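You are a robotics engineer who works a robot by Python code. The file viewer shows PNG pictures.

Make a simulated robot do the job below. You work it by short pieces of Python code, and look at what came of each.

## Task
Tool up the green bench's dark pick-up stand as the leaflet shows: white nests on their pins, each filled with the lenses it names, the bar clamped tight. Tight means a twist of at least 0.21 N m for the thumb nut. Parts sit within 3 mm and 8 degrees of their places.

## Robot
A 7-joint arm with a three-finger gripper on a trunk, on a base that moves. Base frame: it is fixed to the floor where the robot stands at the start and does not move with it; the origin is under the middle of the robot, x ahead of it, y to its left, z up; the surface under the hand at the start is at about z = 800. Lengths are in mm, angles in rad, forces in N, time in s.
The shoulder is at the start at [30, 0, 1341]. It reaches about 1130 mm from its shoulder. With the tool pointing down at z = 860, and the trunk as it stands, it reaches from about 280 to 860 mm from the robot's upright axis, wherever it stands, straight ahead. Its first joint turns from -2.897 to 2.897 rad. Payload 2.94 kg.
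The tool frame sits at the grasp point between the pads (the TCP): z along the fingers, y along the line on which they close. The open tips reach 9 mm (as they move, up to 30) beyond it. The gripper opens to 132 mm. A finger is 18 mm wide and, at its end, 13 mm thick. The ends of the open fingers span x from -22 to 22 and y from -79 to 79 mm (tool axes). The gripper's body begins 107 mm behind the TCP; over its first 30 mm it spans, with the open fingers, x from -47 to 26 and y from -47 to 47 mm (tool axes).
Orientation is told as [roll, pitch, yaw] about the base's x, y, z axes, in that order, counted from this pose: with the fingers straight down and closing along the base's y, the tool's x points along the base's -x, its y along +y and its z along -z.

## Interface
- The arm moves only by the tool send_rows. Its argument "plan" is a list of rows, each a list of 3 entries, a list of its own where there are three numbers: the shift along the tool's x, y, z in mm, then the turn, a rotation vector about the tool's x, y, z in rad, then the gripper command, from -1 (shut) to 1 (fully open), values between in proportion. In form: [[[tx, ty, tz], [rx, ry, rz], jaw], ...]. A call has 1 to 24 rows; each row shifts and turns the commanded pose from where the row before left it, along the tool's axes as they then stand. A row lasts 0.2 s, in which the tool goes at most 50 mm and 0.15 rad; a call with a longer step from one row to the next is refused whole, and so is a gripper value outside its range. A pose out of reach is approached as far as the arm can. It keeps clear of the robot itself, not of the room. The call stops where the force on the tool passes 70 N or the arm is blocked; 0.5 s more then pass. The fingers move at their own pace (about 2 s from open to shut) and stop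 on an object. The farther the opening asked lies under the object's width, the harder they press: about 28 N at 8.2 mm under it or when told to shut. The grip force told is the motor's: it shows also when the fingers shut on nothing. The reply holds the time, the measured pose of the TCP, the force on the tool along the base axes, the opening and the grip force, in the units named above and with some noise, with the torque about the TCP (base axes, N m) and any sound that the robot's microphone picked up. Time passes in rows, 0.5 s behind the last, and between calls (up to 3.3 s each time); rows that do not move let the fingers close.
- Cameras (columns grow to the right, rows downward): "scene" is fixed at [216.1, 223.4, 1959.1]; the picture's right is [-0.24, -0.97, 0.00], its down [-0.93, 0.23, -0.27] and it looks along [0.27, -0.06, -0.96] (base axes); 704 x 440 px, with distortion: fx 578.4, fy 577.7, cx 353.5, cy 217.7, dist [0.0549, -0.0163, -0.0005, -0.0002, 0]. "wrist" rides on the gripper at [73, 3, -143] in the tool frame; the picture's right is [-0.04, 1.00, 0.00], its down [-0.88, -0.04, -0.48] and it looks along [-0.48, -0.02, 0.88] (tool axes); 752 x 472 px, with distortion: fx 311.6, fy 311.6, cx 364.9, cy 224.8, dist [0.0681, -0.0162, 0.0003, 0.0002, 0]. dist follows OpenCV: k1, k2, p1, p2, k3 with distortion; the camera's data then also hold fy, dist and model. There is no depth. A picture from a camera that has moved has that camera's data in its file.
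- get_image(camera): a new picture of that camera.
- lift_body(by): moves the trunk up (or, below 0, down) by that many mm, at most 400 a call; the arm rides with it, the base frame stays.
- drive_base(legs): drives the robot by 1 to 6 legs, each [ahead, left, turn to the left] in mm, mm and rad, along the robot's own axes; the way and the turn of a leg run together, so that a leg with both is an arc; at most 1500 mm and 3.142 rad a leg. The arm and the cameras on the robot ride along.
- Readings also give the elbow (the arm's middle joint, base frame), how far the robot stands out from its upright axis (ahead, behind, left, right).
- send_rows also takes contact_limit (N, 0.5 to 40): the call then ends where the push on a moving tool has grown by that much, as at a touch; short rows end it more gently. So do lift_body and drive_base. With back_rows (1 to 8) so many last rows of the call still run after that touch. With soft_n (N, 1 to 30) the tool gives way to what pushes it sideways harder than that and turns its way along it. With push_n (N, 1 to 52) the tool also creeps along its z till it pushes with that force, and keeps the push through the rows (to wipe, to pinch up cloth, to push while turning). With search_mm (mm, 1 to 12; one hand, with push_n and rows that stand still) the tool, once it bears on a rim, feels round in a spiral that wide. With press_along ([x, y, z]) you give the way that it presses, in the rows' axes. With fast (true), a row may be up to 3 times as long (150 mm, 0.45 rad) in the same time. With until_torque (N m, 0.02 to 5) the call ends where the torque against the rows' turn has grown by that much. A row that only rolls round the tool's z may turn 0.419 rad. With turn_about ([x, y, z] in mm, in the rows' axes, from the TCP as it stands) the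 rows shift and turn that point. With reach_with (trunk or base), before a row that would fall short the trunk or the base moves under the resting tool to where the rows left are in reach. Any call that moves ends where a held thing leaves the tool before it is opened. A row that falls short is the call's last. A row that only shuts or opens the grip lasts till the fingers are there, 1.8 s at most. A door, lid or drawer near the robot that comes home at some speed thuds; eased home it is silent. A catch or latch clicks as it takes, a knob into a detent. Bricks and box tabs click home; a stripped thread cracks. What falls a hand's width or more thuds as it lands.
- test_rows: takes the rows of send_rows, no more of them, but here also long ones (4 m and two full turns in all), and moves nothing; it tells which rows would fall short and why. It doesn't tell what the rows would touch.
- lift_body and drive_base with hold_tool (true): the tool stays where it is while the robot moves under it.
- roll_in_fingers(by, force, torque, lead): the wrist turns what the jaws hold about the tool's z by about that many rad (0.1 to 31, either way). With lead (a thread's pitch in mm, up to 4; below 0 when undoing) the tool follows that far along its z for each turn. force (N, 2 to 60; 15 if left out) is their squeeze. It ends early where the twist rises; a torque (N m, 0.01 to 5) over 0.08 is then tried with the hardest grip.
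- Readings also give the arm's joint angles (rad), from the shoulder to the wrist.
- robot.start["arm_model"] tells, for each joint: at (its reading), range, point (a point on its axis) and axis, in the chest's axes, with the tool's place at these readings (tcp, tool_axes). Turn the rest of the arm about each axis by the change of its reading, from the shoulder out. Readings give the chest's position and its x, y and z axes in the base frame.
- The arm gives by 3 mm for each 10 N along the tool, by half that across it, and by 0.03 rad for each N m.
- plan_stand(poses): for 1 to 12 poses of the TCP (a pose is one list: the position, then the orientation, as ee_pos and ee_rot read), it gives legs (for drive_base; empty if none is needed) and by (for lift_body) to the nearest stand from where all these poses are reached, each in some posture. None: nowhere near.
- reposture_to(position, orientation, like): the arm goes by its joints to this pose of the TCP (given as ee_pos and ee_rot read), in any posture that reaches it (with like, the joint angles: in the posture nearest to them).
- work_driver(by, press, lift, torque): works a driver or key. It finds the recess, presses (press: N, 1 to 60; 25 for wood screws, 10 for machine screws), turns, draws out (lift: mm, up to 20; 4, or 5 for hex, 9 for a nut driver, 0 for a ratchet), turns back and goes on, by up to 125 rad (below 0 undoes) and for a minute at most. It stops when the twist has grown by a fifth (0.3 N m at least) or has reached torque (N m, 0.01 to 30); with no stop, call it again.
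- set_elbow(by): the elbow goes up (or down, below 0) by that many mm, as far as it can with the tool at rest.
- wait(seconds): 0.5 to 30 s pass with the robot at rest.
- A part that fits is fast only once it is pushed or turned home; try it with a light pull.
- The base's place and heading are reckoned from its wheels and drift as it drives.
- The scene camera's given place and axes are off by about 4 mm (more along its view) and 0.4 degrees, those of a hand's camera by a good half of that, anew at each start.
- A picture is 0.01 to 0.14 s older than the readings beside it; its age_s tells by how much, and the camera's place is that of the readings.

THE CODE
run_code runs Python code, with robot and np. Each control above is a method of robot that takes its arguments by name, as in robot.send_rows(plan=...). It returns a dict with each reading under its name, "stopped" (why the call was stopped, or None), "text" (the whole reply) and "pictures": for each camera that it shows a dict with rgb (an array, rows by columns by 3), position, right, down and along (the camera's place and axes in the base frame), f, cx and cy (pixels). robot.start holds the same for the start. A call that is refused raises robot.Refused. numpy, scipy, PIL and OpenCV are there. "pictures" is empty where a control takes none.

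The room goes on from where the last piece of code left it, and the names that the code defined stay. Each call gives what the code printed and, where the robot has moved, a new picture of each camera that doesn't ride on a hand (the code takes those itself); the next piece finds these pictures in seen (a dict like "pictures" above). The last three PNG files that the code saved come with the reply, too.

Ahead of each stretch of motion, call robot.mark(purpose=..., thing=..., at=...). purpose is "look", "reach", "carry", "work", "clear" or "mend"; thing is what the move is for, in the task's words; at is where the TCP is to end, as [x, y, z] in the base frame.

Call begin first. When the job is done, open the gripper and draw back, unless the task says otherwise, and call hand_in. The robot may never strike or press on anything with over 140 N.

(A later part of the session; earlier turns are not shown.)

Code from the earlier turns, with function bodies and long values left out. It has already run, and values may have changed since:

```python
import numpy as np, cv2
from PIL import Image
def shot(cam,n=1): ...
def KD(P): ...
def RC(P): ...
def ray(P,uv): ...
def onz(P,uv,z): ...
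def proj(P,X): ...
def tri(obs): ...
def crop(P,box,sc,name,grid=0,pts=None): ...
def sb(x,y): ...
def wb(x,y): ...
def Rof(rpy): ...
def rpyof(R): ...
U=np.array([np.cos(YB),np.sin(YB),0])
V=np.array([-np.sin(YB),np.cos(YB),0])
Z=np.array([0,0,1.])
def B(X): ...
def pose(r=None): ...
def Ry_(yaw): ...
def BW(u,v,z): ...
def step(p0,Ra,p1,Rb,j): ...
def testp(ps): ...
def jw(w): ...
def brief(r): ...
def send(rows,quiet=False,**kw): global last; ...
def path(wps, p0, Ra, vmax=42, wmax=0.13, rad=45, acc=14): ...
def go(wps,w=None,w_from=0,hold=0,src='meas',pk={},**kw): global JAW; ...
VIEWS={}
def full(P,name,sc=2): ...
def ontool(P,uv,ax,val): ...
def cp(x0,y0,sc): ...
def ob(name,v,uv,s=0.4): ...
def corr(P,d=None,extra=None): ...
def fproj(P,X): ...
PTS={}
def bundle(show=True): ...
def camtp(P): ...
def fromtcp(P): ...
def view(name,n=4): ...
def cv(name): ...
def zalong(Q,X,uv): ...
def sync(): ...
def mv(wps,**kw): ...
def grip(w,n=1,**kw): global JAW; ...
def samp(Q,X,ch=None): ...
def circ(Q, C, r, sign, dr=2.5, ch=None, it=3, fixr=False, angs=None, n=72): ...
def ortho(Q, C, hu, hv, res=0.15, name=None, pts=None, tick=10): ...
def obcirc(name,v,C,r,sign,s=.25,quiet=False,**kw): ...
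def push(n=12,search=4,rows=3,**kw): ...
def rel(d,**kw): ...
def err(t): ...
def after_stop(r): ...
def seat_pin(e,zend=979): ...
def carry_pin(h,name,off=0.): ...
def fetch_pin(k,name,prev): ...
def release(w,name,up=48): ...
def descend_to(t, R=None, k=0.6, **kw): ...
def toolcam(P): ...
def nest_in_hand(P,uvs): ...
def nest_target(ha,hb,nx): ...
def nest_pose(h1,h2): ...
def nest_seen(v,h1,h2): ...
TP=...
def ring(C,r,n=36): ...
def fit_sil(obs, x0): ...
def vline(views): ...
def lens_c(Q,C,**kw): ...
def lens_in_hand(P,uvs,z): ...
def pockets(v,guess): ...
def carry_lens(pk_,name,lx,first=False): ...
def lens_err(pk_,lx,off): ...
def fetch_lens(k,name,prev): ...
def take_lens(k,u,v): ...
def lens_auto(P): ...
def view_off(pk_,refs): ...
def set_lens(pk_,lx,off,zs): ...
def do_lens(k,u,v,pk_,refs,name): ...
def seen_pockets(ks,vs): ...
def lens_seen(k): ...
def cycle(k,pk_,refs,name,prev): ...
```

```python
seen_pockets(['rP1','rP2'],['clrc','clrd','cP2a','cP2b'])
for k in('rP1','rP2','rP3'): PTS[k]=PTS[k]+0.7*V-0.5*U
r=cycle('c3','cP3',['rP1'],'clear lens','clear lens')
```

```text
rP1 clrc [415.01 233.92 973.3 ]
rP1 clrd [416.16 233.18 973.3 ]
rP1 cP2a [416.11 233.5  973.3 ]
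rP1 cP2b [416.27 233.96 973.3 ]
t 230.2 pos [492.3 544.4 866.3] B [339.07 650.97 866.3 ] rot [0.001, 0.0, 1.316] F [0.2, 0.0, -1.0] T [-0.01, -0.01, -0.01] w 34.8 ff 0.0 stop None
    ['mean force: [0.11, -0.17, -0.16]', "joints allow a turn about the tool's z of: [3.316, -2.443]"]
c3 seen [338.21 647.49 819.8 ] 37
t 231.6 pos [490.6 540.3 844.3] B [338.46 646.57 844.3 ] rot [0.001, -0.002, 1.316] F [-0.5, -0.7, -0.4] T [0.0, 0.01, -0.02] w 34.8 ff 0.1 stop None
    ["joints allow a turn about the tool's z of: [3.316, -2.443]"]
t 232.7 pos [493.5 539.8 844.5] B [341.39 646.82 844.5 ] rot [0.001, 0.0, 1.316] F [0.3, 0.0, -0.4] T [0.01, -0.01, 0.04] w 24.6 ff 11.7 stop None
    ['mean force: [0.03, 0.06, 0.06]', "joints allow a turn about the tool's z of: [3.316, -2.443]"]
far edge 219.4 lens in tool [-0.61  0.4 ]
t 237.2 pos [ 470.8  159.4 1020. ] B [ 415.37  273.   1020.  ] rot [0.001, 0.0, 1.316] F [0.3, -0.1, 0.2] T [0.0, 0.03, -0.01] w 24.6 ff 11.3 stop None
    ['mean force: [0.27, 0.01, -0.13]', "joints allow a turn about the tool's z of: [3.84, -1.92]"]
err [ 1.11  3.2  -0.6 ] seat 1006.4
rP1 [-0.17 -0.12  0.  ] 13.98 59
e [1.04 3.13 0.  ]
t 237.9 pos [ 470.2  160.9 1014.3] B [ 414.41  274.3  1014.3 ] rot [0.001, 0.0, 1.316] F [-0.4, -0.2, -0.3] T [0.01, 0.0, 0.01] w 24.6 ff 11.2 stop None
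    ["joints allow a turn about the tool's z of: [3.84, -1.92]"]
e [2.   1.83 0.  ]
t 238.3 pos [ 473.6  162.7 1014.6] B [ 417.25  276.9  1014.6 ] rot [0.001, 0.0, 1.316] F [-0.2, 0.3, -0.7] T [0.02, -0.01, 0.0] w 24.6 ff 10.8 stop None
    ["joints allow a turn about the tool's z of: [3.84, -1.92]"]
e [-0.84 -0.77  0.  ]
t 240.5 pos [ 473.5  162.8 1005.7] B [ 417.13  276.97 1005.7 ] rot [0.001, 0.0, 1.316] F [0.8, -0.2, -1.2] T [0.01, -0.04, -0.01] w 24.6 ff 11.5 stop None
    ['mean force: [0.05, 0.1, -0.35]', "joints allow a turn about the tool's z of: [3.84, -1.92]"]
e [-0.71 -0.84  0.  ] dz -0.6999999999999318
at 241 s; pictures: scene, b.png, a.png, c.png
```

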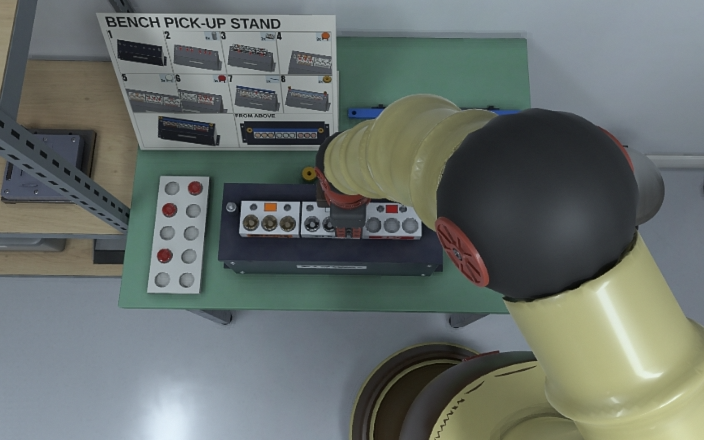

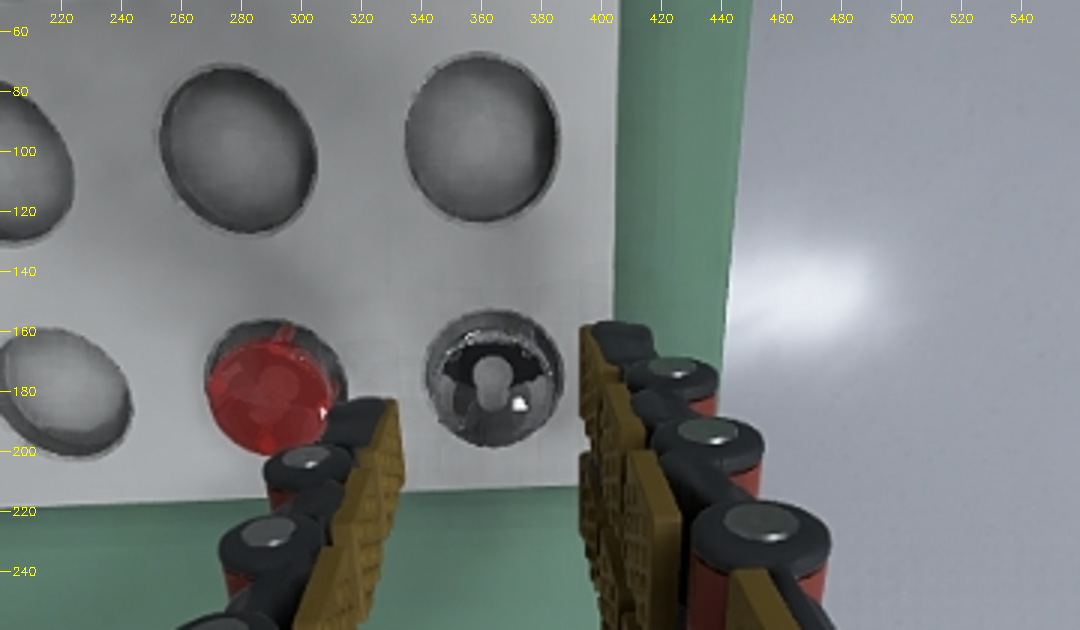

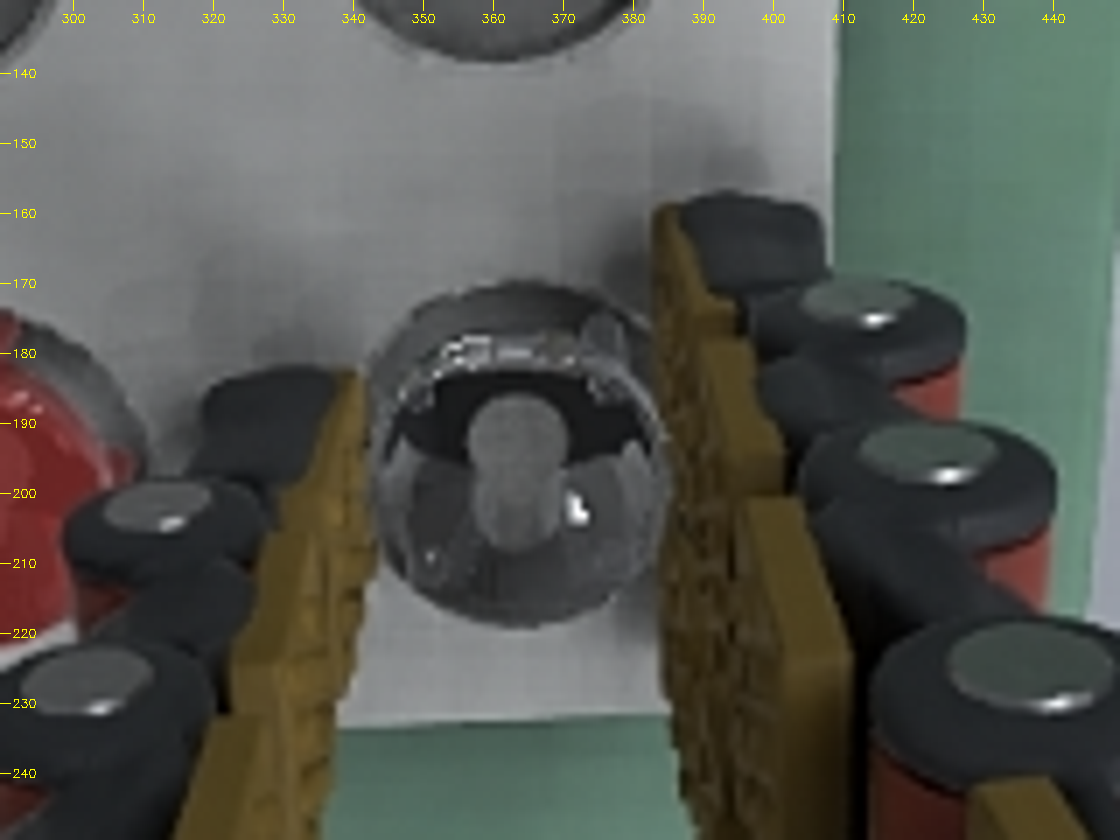

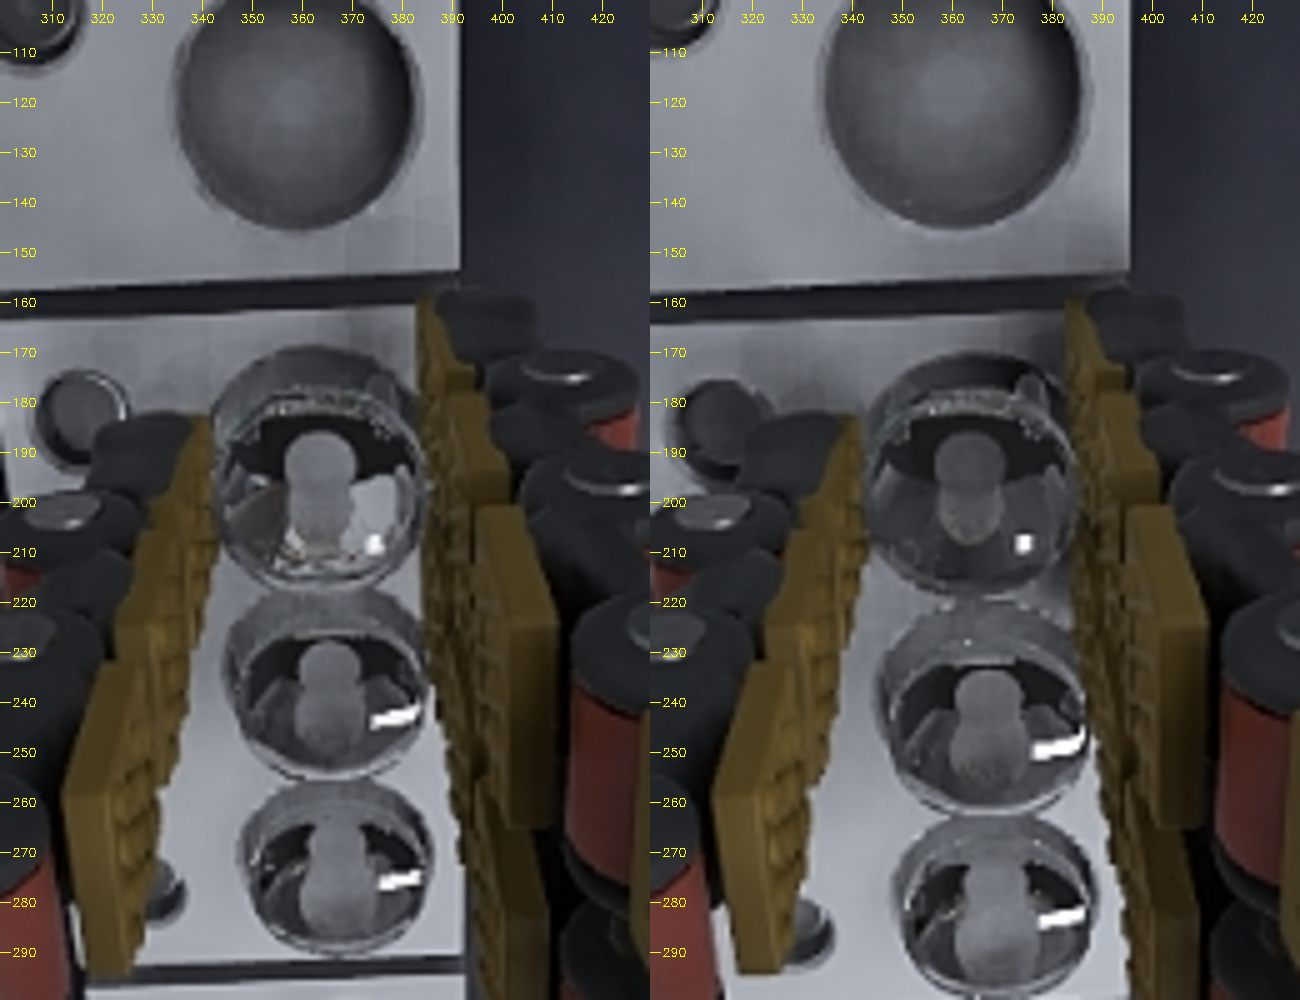

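```python
def set_lens(pk_,lx,off,zs):
    e=lens_err(pk_,lx,off); print('e',B(e))
    r=rel(e*.6+(zs+8.3-pose()[0][2])*Z,hold=1)
    e=lens_err(pk_,lx,off); print('e',B(e))
    if np.linalg.norm(e)>2.2:
        r=rel(e*.4,hold=1); print('e',B(lens_err(pk_,lx,off)))
    r=push(3,0,rows=10,soft_n=1); print('e',B(lens_err(pk_,lx,off)),'dz',r['ee_pos'][2]-zs)
    P=view(pk_+'b'); a=crop(VIEWS[pk_+'a'],(300,100,430,300),5,None,10); b=crop(P,(300,100,430,300),5,None,10); Image.fromarray(np.hstack([a,b])).save('c.png'); return r
r=cycle('r3','rP1',['rP2','rP3'],'red lens','clear lens')
```

```text
t 245.4 pos [536.5 531.  865.8] B [385.22 649.15 865.8 ] rot [0.001, 0.0, 1.322] F [-0.6, 0.4, 0.5] T [-0.01, 0.03, -0.02] w 35.3 ff 0.1 stop None
    ['mean force: [0.22, -0.15, -0.36]', "joints allow a turn about the tool's z of: [3.491, -2.443]"]
r3 seen [386.16 647.95 819.8 ] 37
t 246.8 pos [536.5 527.6 847. ] B [386.08 645.86 847.  ] rot [0.001, 0.0, 1.322] F [0.0, 1.0, 0.1] T [0.0, 0.0, -0.04] w 35.3 ff 0.0 stop None
    ["joints allow a turn about the tool's z of: [3.491, -2.443]"]
t 247.9 pos [537.8 528.9 843.6] B [387.01 647.45 843.6 ] rot [0.001, 0.002, 1.322] F [-0.9, -0.8, 0.8] T [0.01, -0.01, 0.01] w 25.3 ff 11.4 stop None
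    ['mean force: [-0.05, -0.15, 0.68]', "joints allow a turn about the tool's z of: [3.491, -2.443]"]
far edge 220.6 lens in tool [-0.97  0.4 ]
t 252.3 pos [ 460.8  119.4 1018.9] B [ 415.79  231.77 1018.9 ] rot [0.001, 0.002, 1.322] F [-1.0, -1.3, 0.1] T [0.01, -0.01, 0.01] w 25.3 ff 12.0 stop None
    ['mean force: [-0.33, 0.12, -0.37]', "joints allow a turn about the tool's z of: [4.014, -1.92]"]
err [ 0.78  0.94 -0.4 ] seat 1005.5
rP2 [-0.85 -0.32  0.  ] 13.95 65
rP3 [-0.91 -0.15  0.  ] 13.86 71
e [0.29 0.88 0.  ]
t 253.0 pos [ 461.   119.7 1012.9] B [ 415.9   232.11 1012.9 ] rot [0.001, 0.002, 1.322] F [0.5, 0.2, -0.1] T [-0.02, 0.01, -0.03] w 25.3 ff 11.7 stop None
    ["joints allow a turn about the tool's z of: [4.014, -1.92]"]
e [0.17 0.54 0.  ]
t 255.2 pos [ 462.2  118.6 1004.8] B [ 417.34  231.35 1004.8 ] rot [0.001, 0.002, 1.322] F [0.1, -1.1, 4.9] T [-0.01, 0.04, 0.01] w 25.3 ff 12.0 stop None
    ['mean force: [-0.12, -0.24, 0.79]', "joints allow a turn about the tool's z of: [4.014, -1.92]"]
e [-1.27  1.3   0.  ] dz -0.7000000000000455
at 255 s; pictures: scene, b.png, a.png, c.png
```

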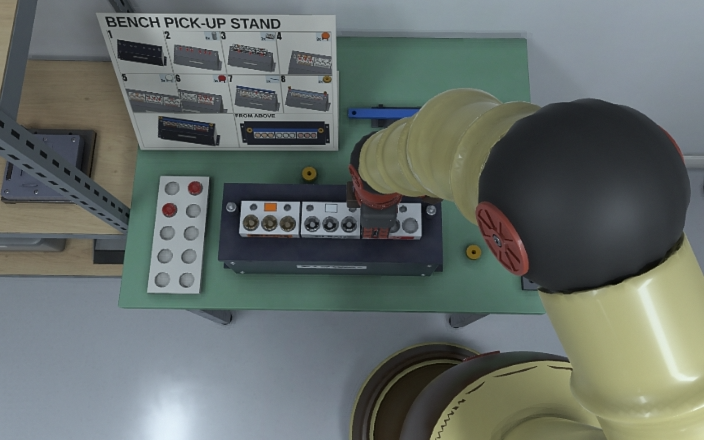

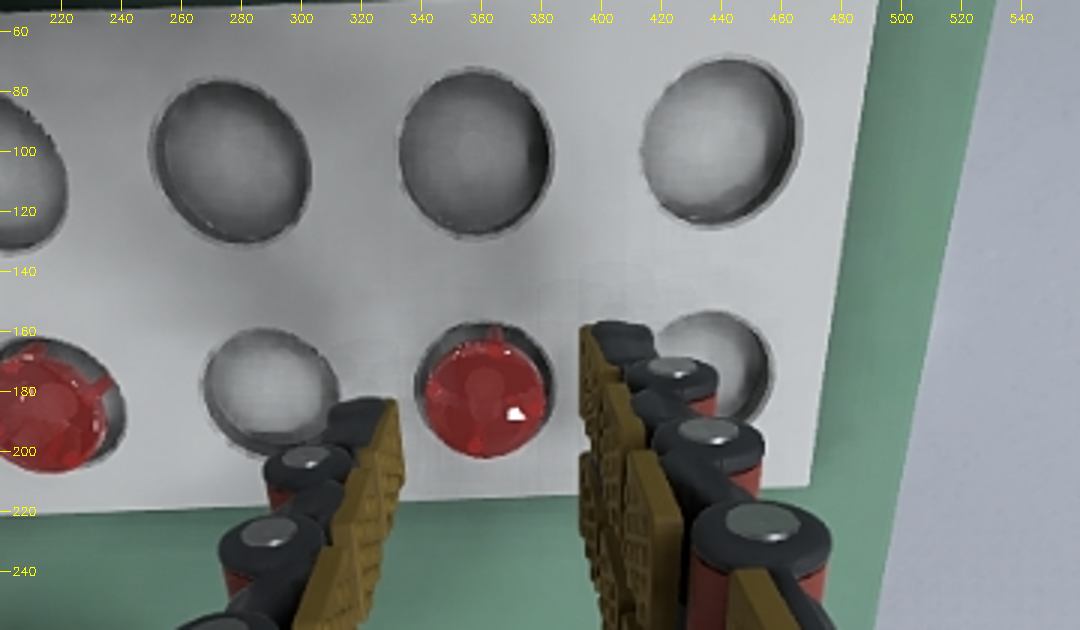

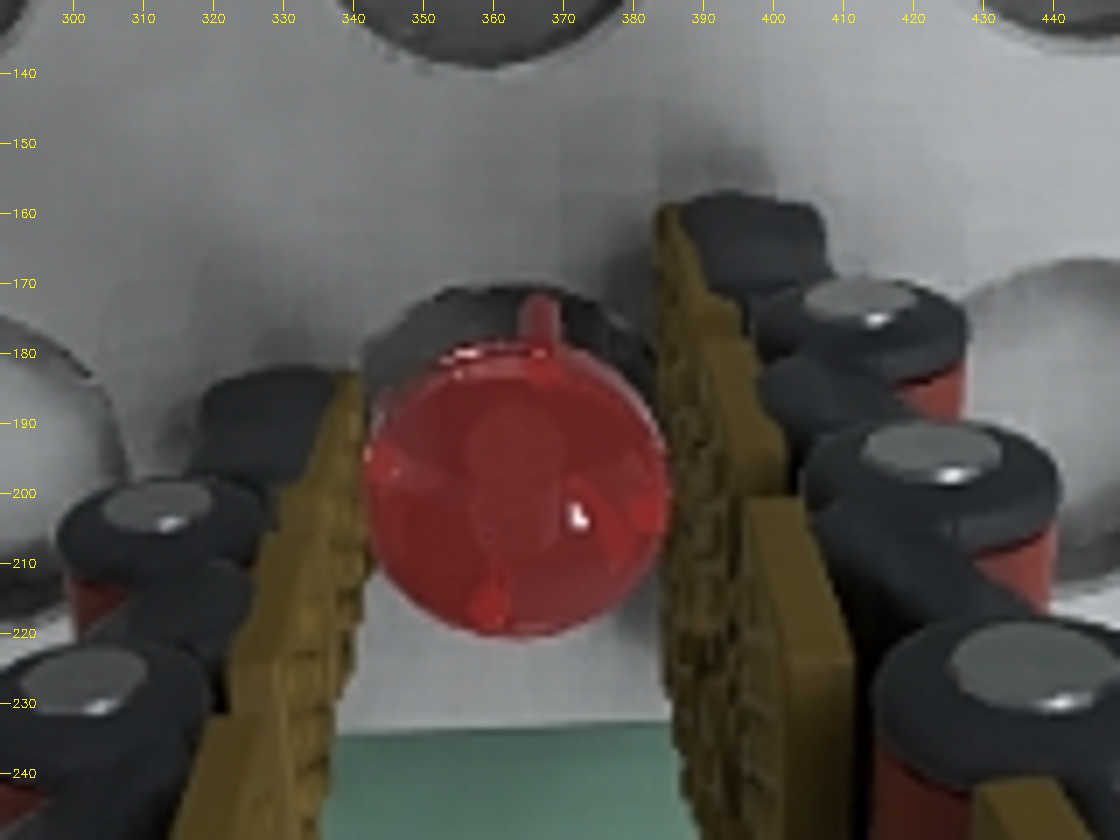

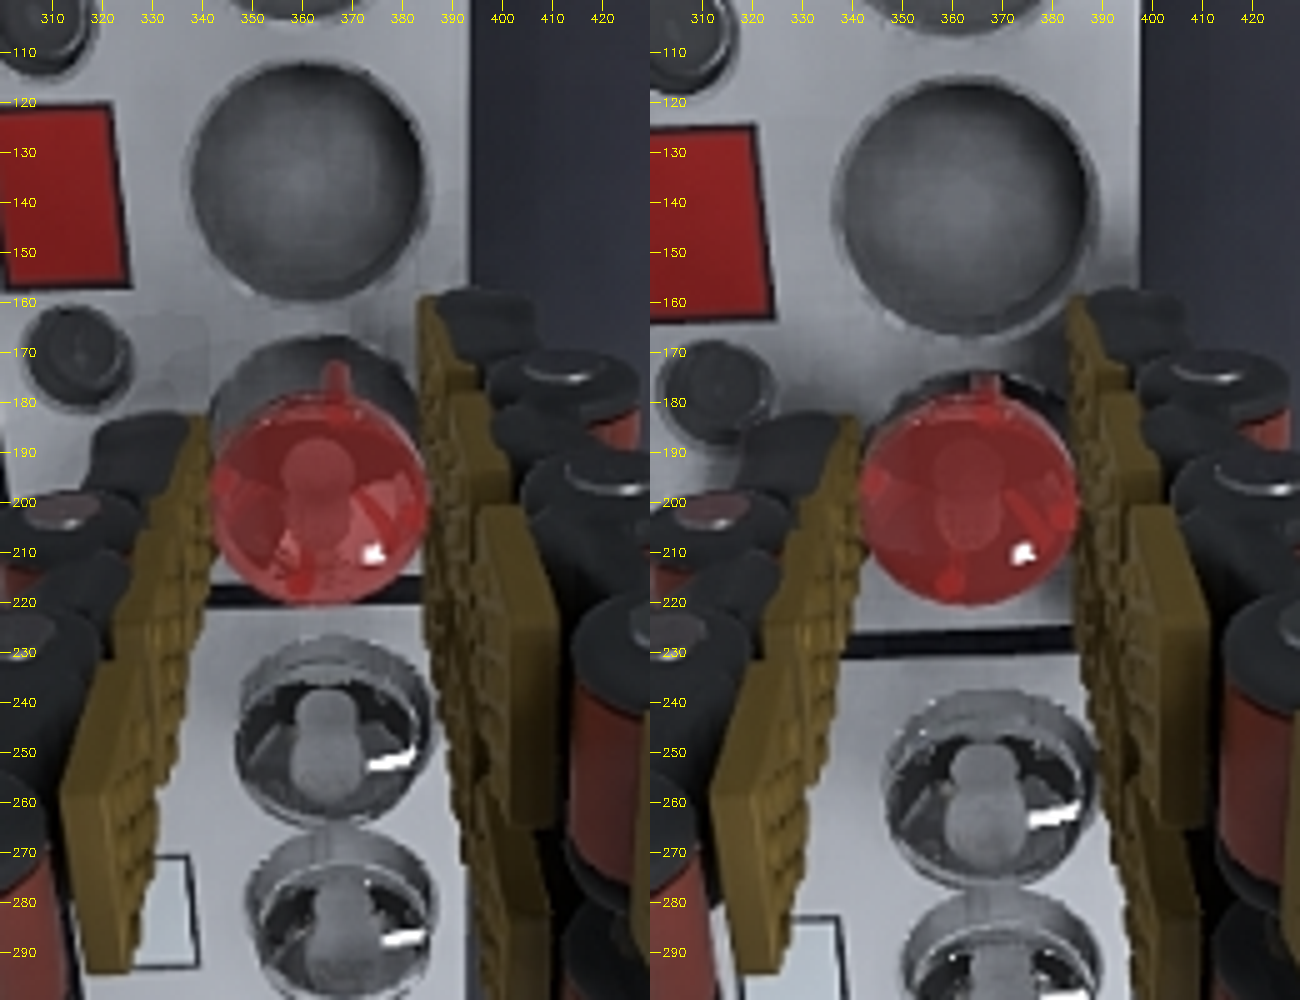

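```python
for k in('rP2','rP3'): PTS[k]=PTS[k]-0.3*U
r=cycle('r2','rP2',['rP3'],'red lens','red lens')
```

```text
t 261.0 pos [631.2 505.5 868.7] B [483.29 648.36 868.7 ] rot [-0.003, -0.002, 1.324] F [-0.1, -0.4, 0.4] T [0.01, 0.0, 0.0] w 35.1 ff 0.0 stop None
    ['mean force: [-0.06, -0.26, -0.48]', "joints allow a turn about the tool's z of: [3.491, -2.269]"]
r2 seen [482.62 648.46 819.8 ] 38
t 263.4 pos [630.2 506.4 844.5] B [482.1  648.98 844.5 ] rot [-0.003, -0.002, 1.324] F [-0.5, -0.4, 0.3] T [-0.02, 0.0, -0.01] w 35.1 ff 0.0 stop None
    ["joints allow a turn about the tool's z of: [3.491, -2.269]"]
t 264.7 pos [631.6 505.5 844. ] B [483.68 648.46 844.  ] rot [-0.001, 0.0, 1.324] F [0.2, -0.1, 0.0] T [0.0, -0.06, 0.03] w 24.9 ff 10.8 stop None
    ['mean force: [-0.04, -0.2, -0.34]', "joints allow a turn about the tool's z of: [3.491, -2.269]"]
far edge 217.6 lens in tool [0.87 0.4 ]
t 270.0 pos [ 452.9   92.1 1017.1] B [ 415.03  203.36 1017.1 ] rot [-0.001, 0.0, 1.324] F [0.1, -0.1, -0.2] T [-0.03, 0.02, -0.01] w 24.9 ff 11.0 stop None
    ['mean force: [0.07, -0.18, -0.13]', "joints allow a turn about the tool's z of: [4.014, -1.745]"]
err [ 1.43 -1.28  1.8 ] seat 1005.9
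rP3 [-0.05  0.29  0.  ] 13.99 59
e [ 1.36 -1.1   0.  ]
t 270.6 pos [ 453.    91.2 1014.5] B [ 415.35  202.51 1014.5 ] rot [-0.001, 0.0, 1.324] F [-0.3, -0.5, 0.6] T [0.01, 0.02, -0.03] w 24.9 ff 11.1 stop None
    ["joints allow a turn about the tool's z of: [4.014, -1.745]"]
e [ 1.03 -0.26  0.  ]
t 273.0 pos [ 454.5   91.7 1003.2] B [ 416.68  203.37 1003.2 ] rot [-0.001, 0.0, 1.324] F [-0.2, -0.1, 0.7] T [-0.05, -0.02, 0.0] w 24.9 ff 10.8 stop None
    ['mean force: [0.0, -0.11, -0.02]', "joints allow a turn about the tool's z of: [4.014, -1.745]"]
e [-0.29 -1.12  0.  ] dz -2.699999999999932
at 273 s; pictures: scene, b.png, a.png, c.png
```

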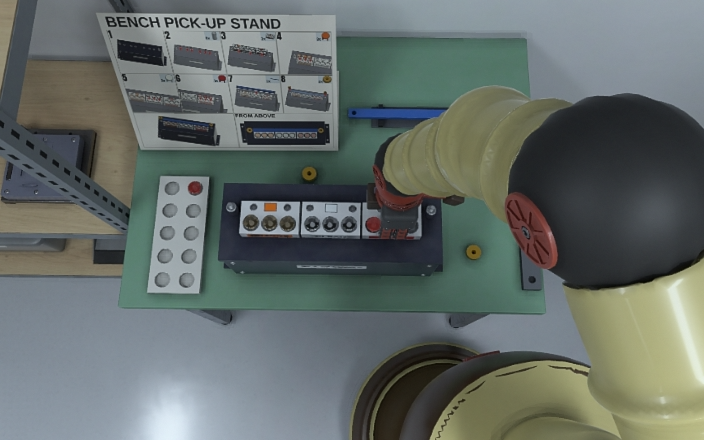

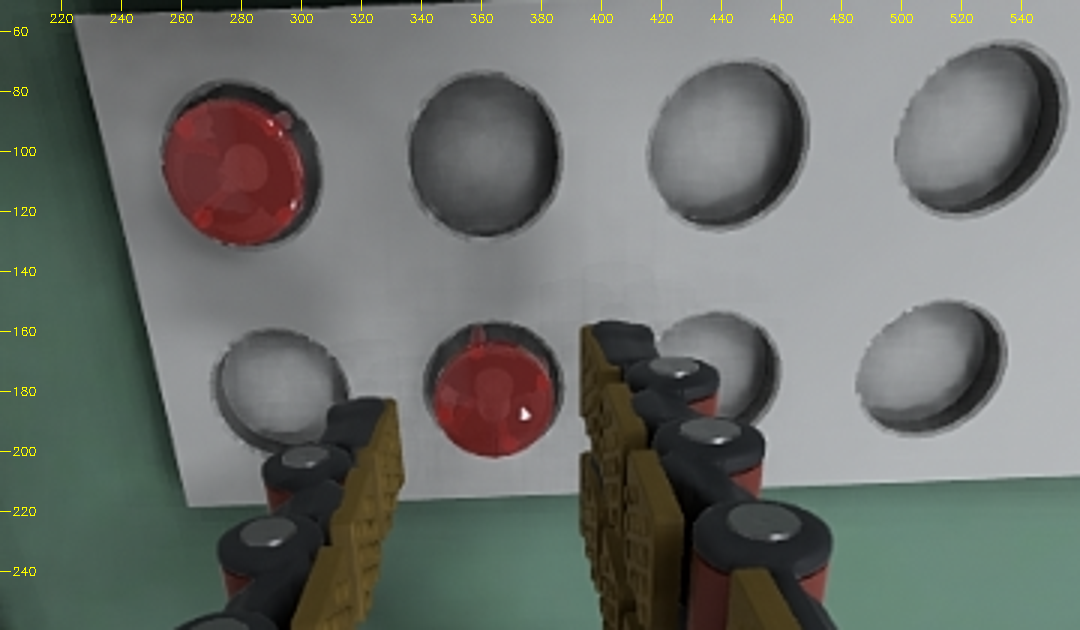

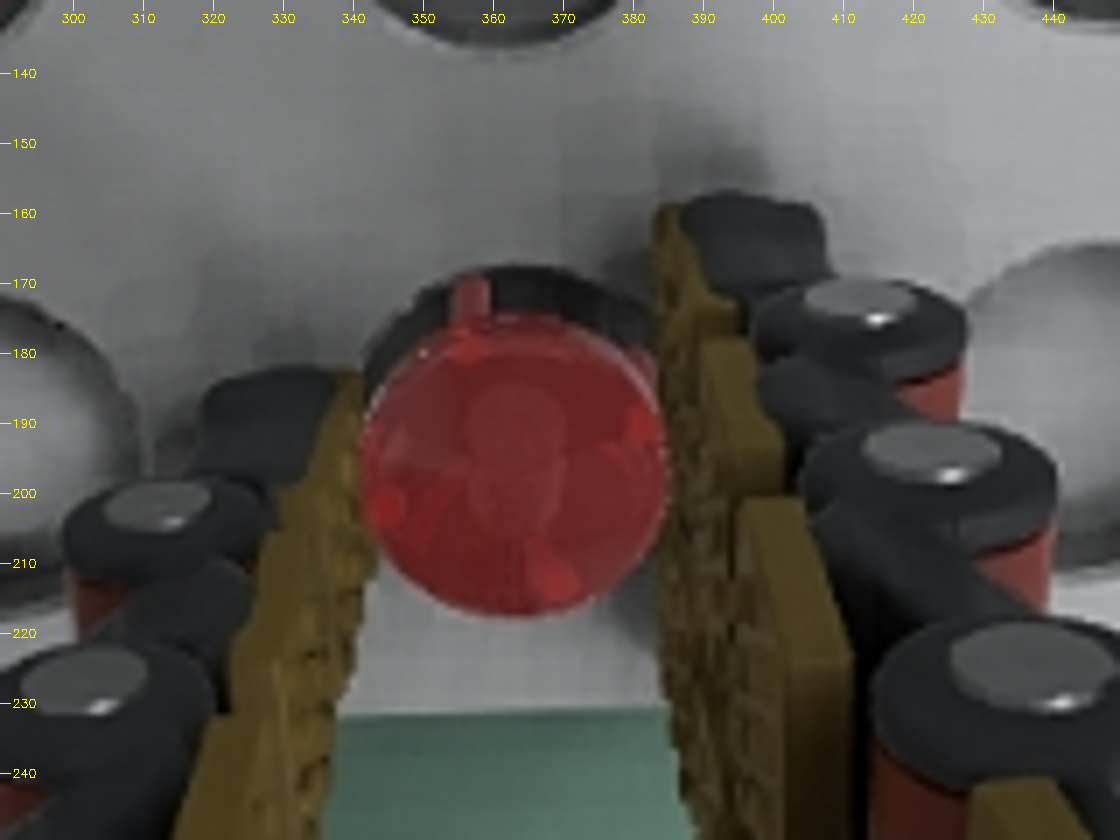

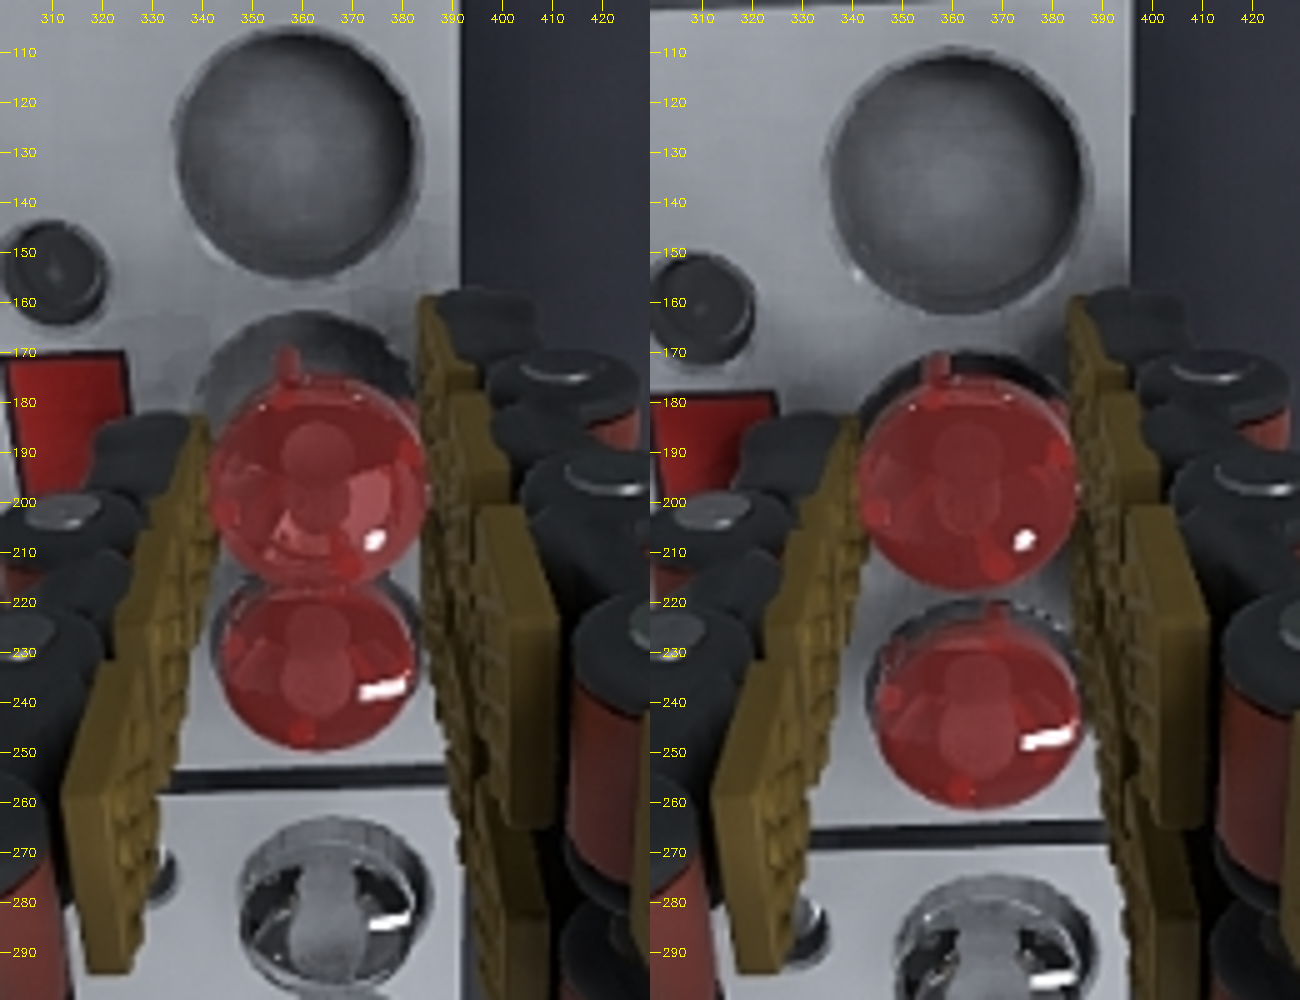

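```python
r=cycle('r1','rP3',[],'red lens','red lens')
```

```text
t 278.5 pos [667.8 445.1 868.1] B [533.94 599.15 868.1 ] rot [0.0, 0.001, 1.323] F [-0.6, 0.2, -0.2] T [-0.04, 0.01, 0.01] w 35.1 ff 0.0 stop None
    ['mean force: [0.18, 0.04, 0.0]', "joints allow a turn about the tool's z of: [3.665, -2.269]"]
r1 seen [531.41 600.69 819.8 ] 40
t 279.9 pos [667.1 447.3 845.6] B [532.71 601.1  845.6 ] rot [0.0, 0.003, 1.323] F [-0.3, 0.7, -0.5] T [0.01, 0.03, -0.03] w 35.1 ff 0.0 stop None
    ["joints allow a turn about the tool's z of: [3.665, -2.269]"]
t 281.0 pos [666.1 448.  843.3] B [531.56 601.52 843.3 ] rot [0.0, 0.004, 1.315] F [0.1, 0.1, 0.1] T [-0.03, -0.01, -0.04] w 24.8 ff 10.9 stop None
    ['mean force: [0.02, -0.16, -0.13]', "joints allow a turn about the tool's z of: [3.665, -2.269]"]
far edge 218.4 lens in tool [0.69 0.4 ]
t 286.3 pos [ 445.7   59.  1018.7] B [ 416.41  169.51 1018.7 ] rot [0.0, 0.004, 1.315] F [0.2, -0.2, 0.2] T [0.0, 0.0, 0.0] w 24.8 ff 10.5 stop None
    ['mean force: [0.04, -0.04, -0.28]', "joints allow a turn about the tool's z of: [4.189, -1.745]"]
err [ 0.24 -0.07 -0.5 ] seat 1005.1999999999999
e [0.24 0.08 0.  ]
t 287.1 pos [ 443.2   57.7 1014.9] B [ 414.32  167.62 1014.9 ] rot [0.0, 0.004, 1.315] F [-0.2, 0.3, 0.6] T [0.01, -0.03, 0.0] w 24.8 ff 10.8 stop None
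    ["joints allow a turn about the tool's z of: [4.189, -1.745]"]
e [2.33 1.96 0.  ]
t 287.7 pos [ 446.6   59.  1015.1] B [ 417.28  169.74 1015.1 ] rot [0.0, 0.004, 1.315] F [-0.4, 0.3, 0.2] T [0.0, -0.03, 0.02] w 24.8 ff 10.9 stop None
    ["joints allow a turn about the tool's z of: [4.189, -1.745]"]
e [-0.63 -0.15  0.  ]
t 290.1 pos [ 445.7   59.  1004.8] B [ 416.41  169.51 1004.8 ] rot [0.0, 0.004, 1.315] F [0.3, 1.2, 2.5] T [0.0, 0.01, 0.01] w 24.8 ff 10.8 stop None
    ['mean force: [0.02, 0.22, 0.04]', "joints allow a turn about the tool's z of: [4.189, -1.745]"]
e [0.24 0.08 0.  ] dz -0.39999999999997726
at 290 s; pictures: scene, b.png, a.png, c.png
```

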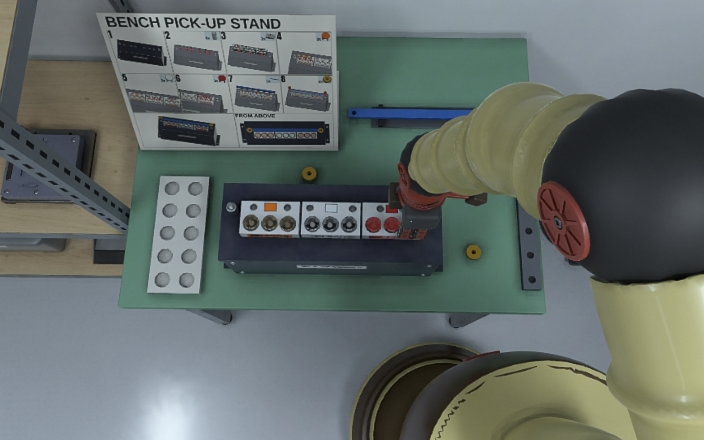

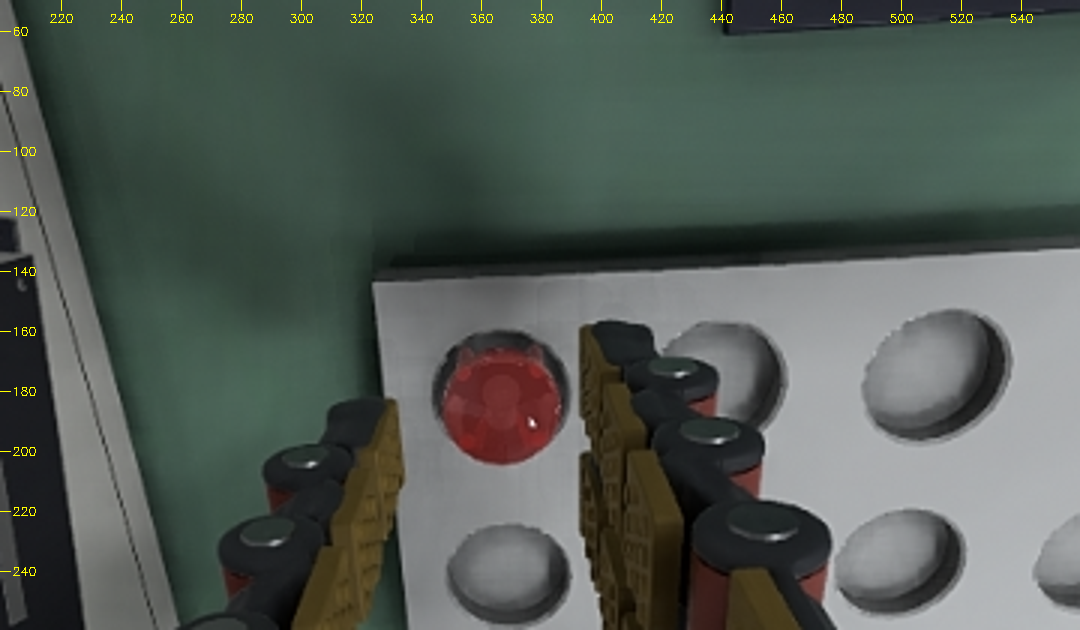

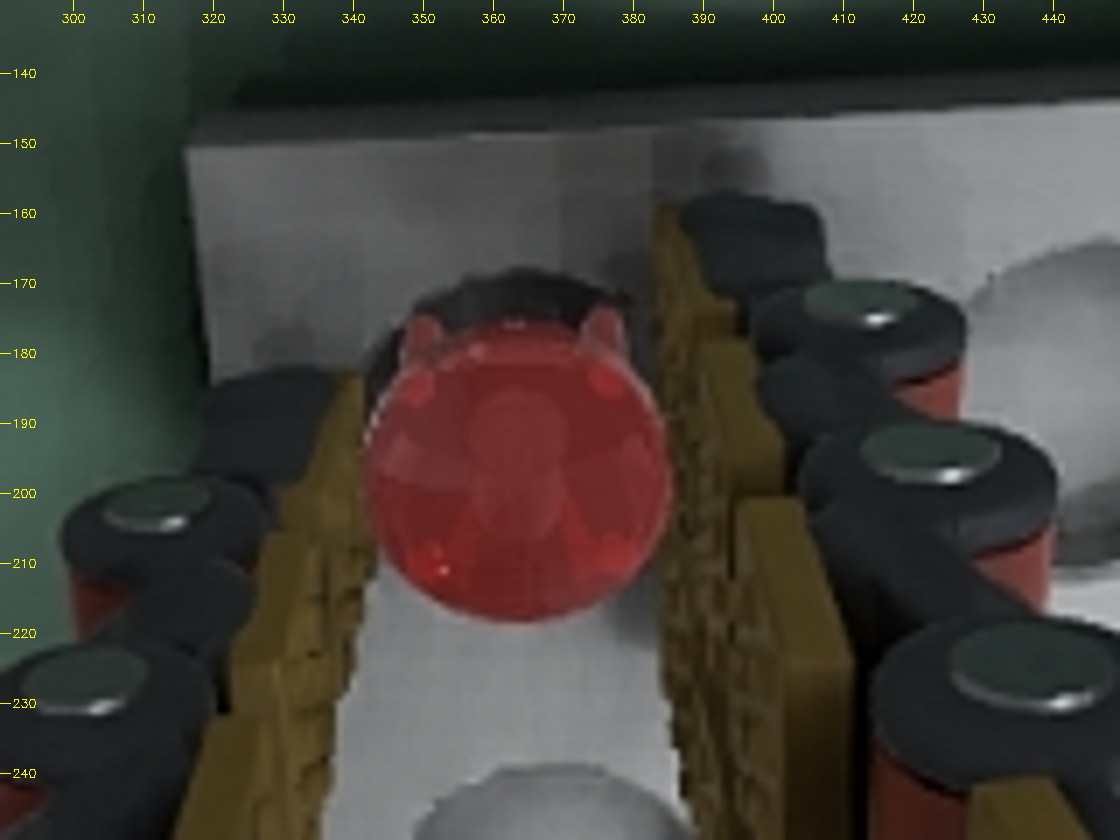

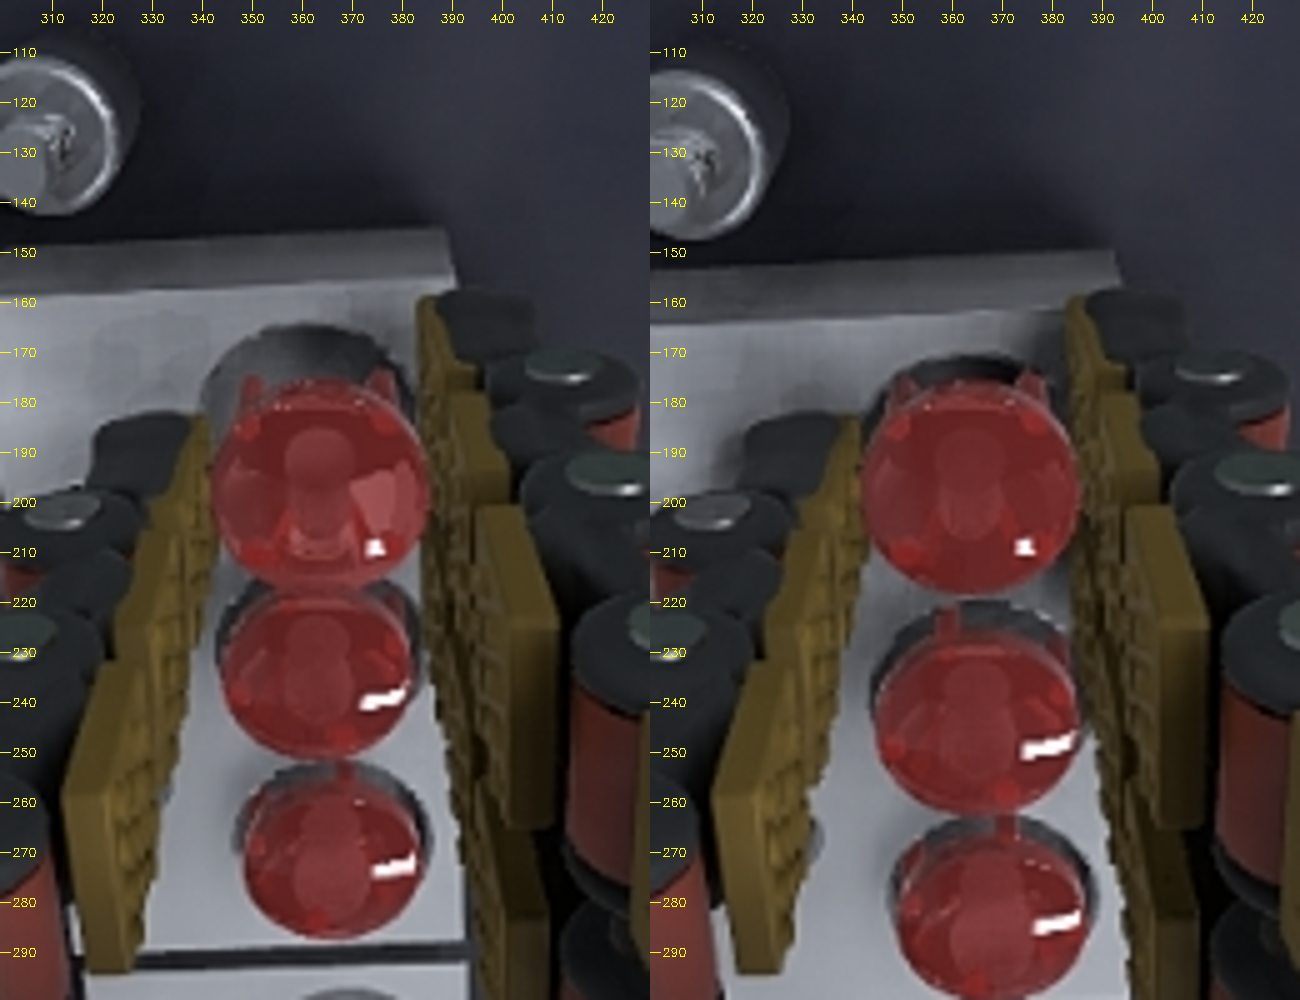

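```python
a=crop(VIEWS['clra'],(600,5,700,85),8,None,10); b=crop(VIEWS['p1b'],(345,270,445,330),8,None,10); Image.fromarray(np.vstack([a,b])).save('a.png')
crop(VIEWS['clrc'],(5,10,115,130),8,'b.png',10)
Q=cv('clra'); zb=822.6
A=onz(Q,wb(1308,34),zb);Bq=onz(Q,wb(1368,66),zb); print(B(A),B(Bq),np.linalg.norm(A-Bq),'bottom',zalong(Q,A,wb(1291,37)))
Q=cv('p1b'); print(B(onz(Q,wb(718,587),zb)),B(onz(Q,wb(719,623),zb)),zalong(Q,onz(Q,wb(718,587),zb),wb(718,575)))
crop(VIEWS['ambb'],(385,315,450,375),12,'c.png',10)
```

```text
[715.95 -93.47 822.6 ] [695.86 -93.62 822.6 ] 20.082324565754448 bottom [ 669.19 -270.88  816.98]
[696.69 -93.72 822.6 ] [715.95 -94.31 822.6 ] [ 650.48 -266.54  815.2 ]
at 290 s; pictures: a.png, b.png, c.png
```

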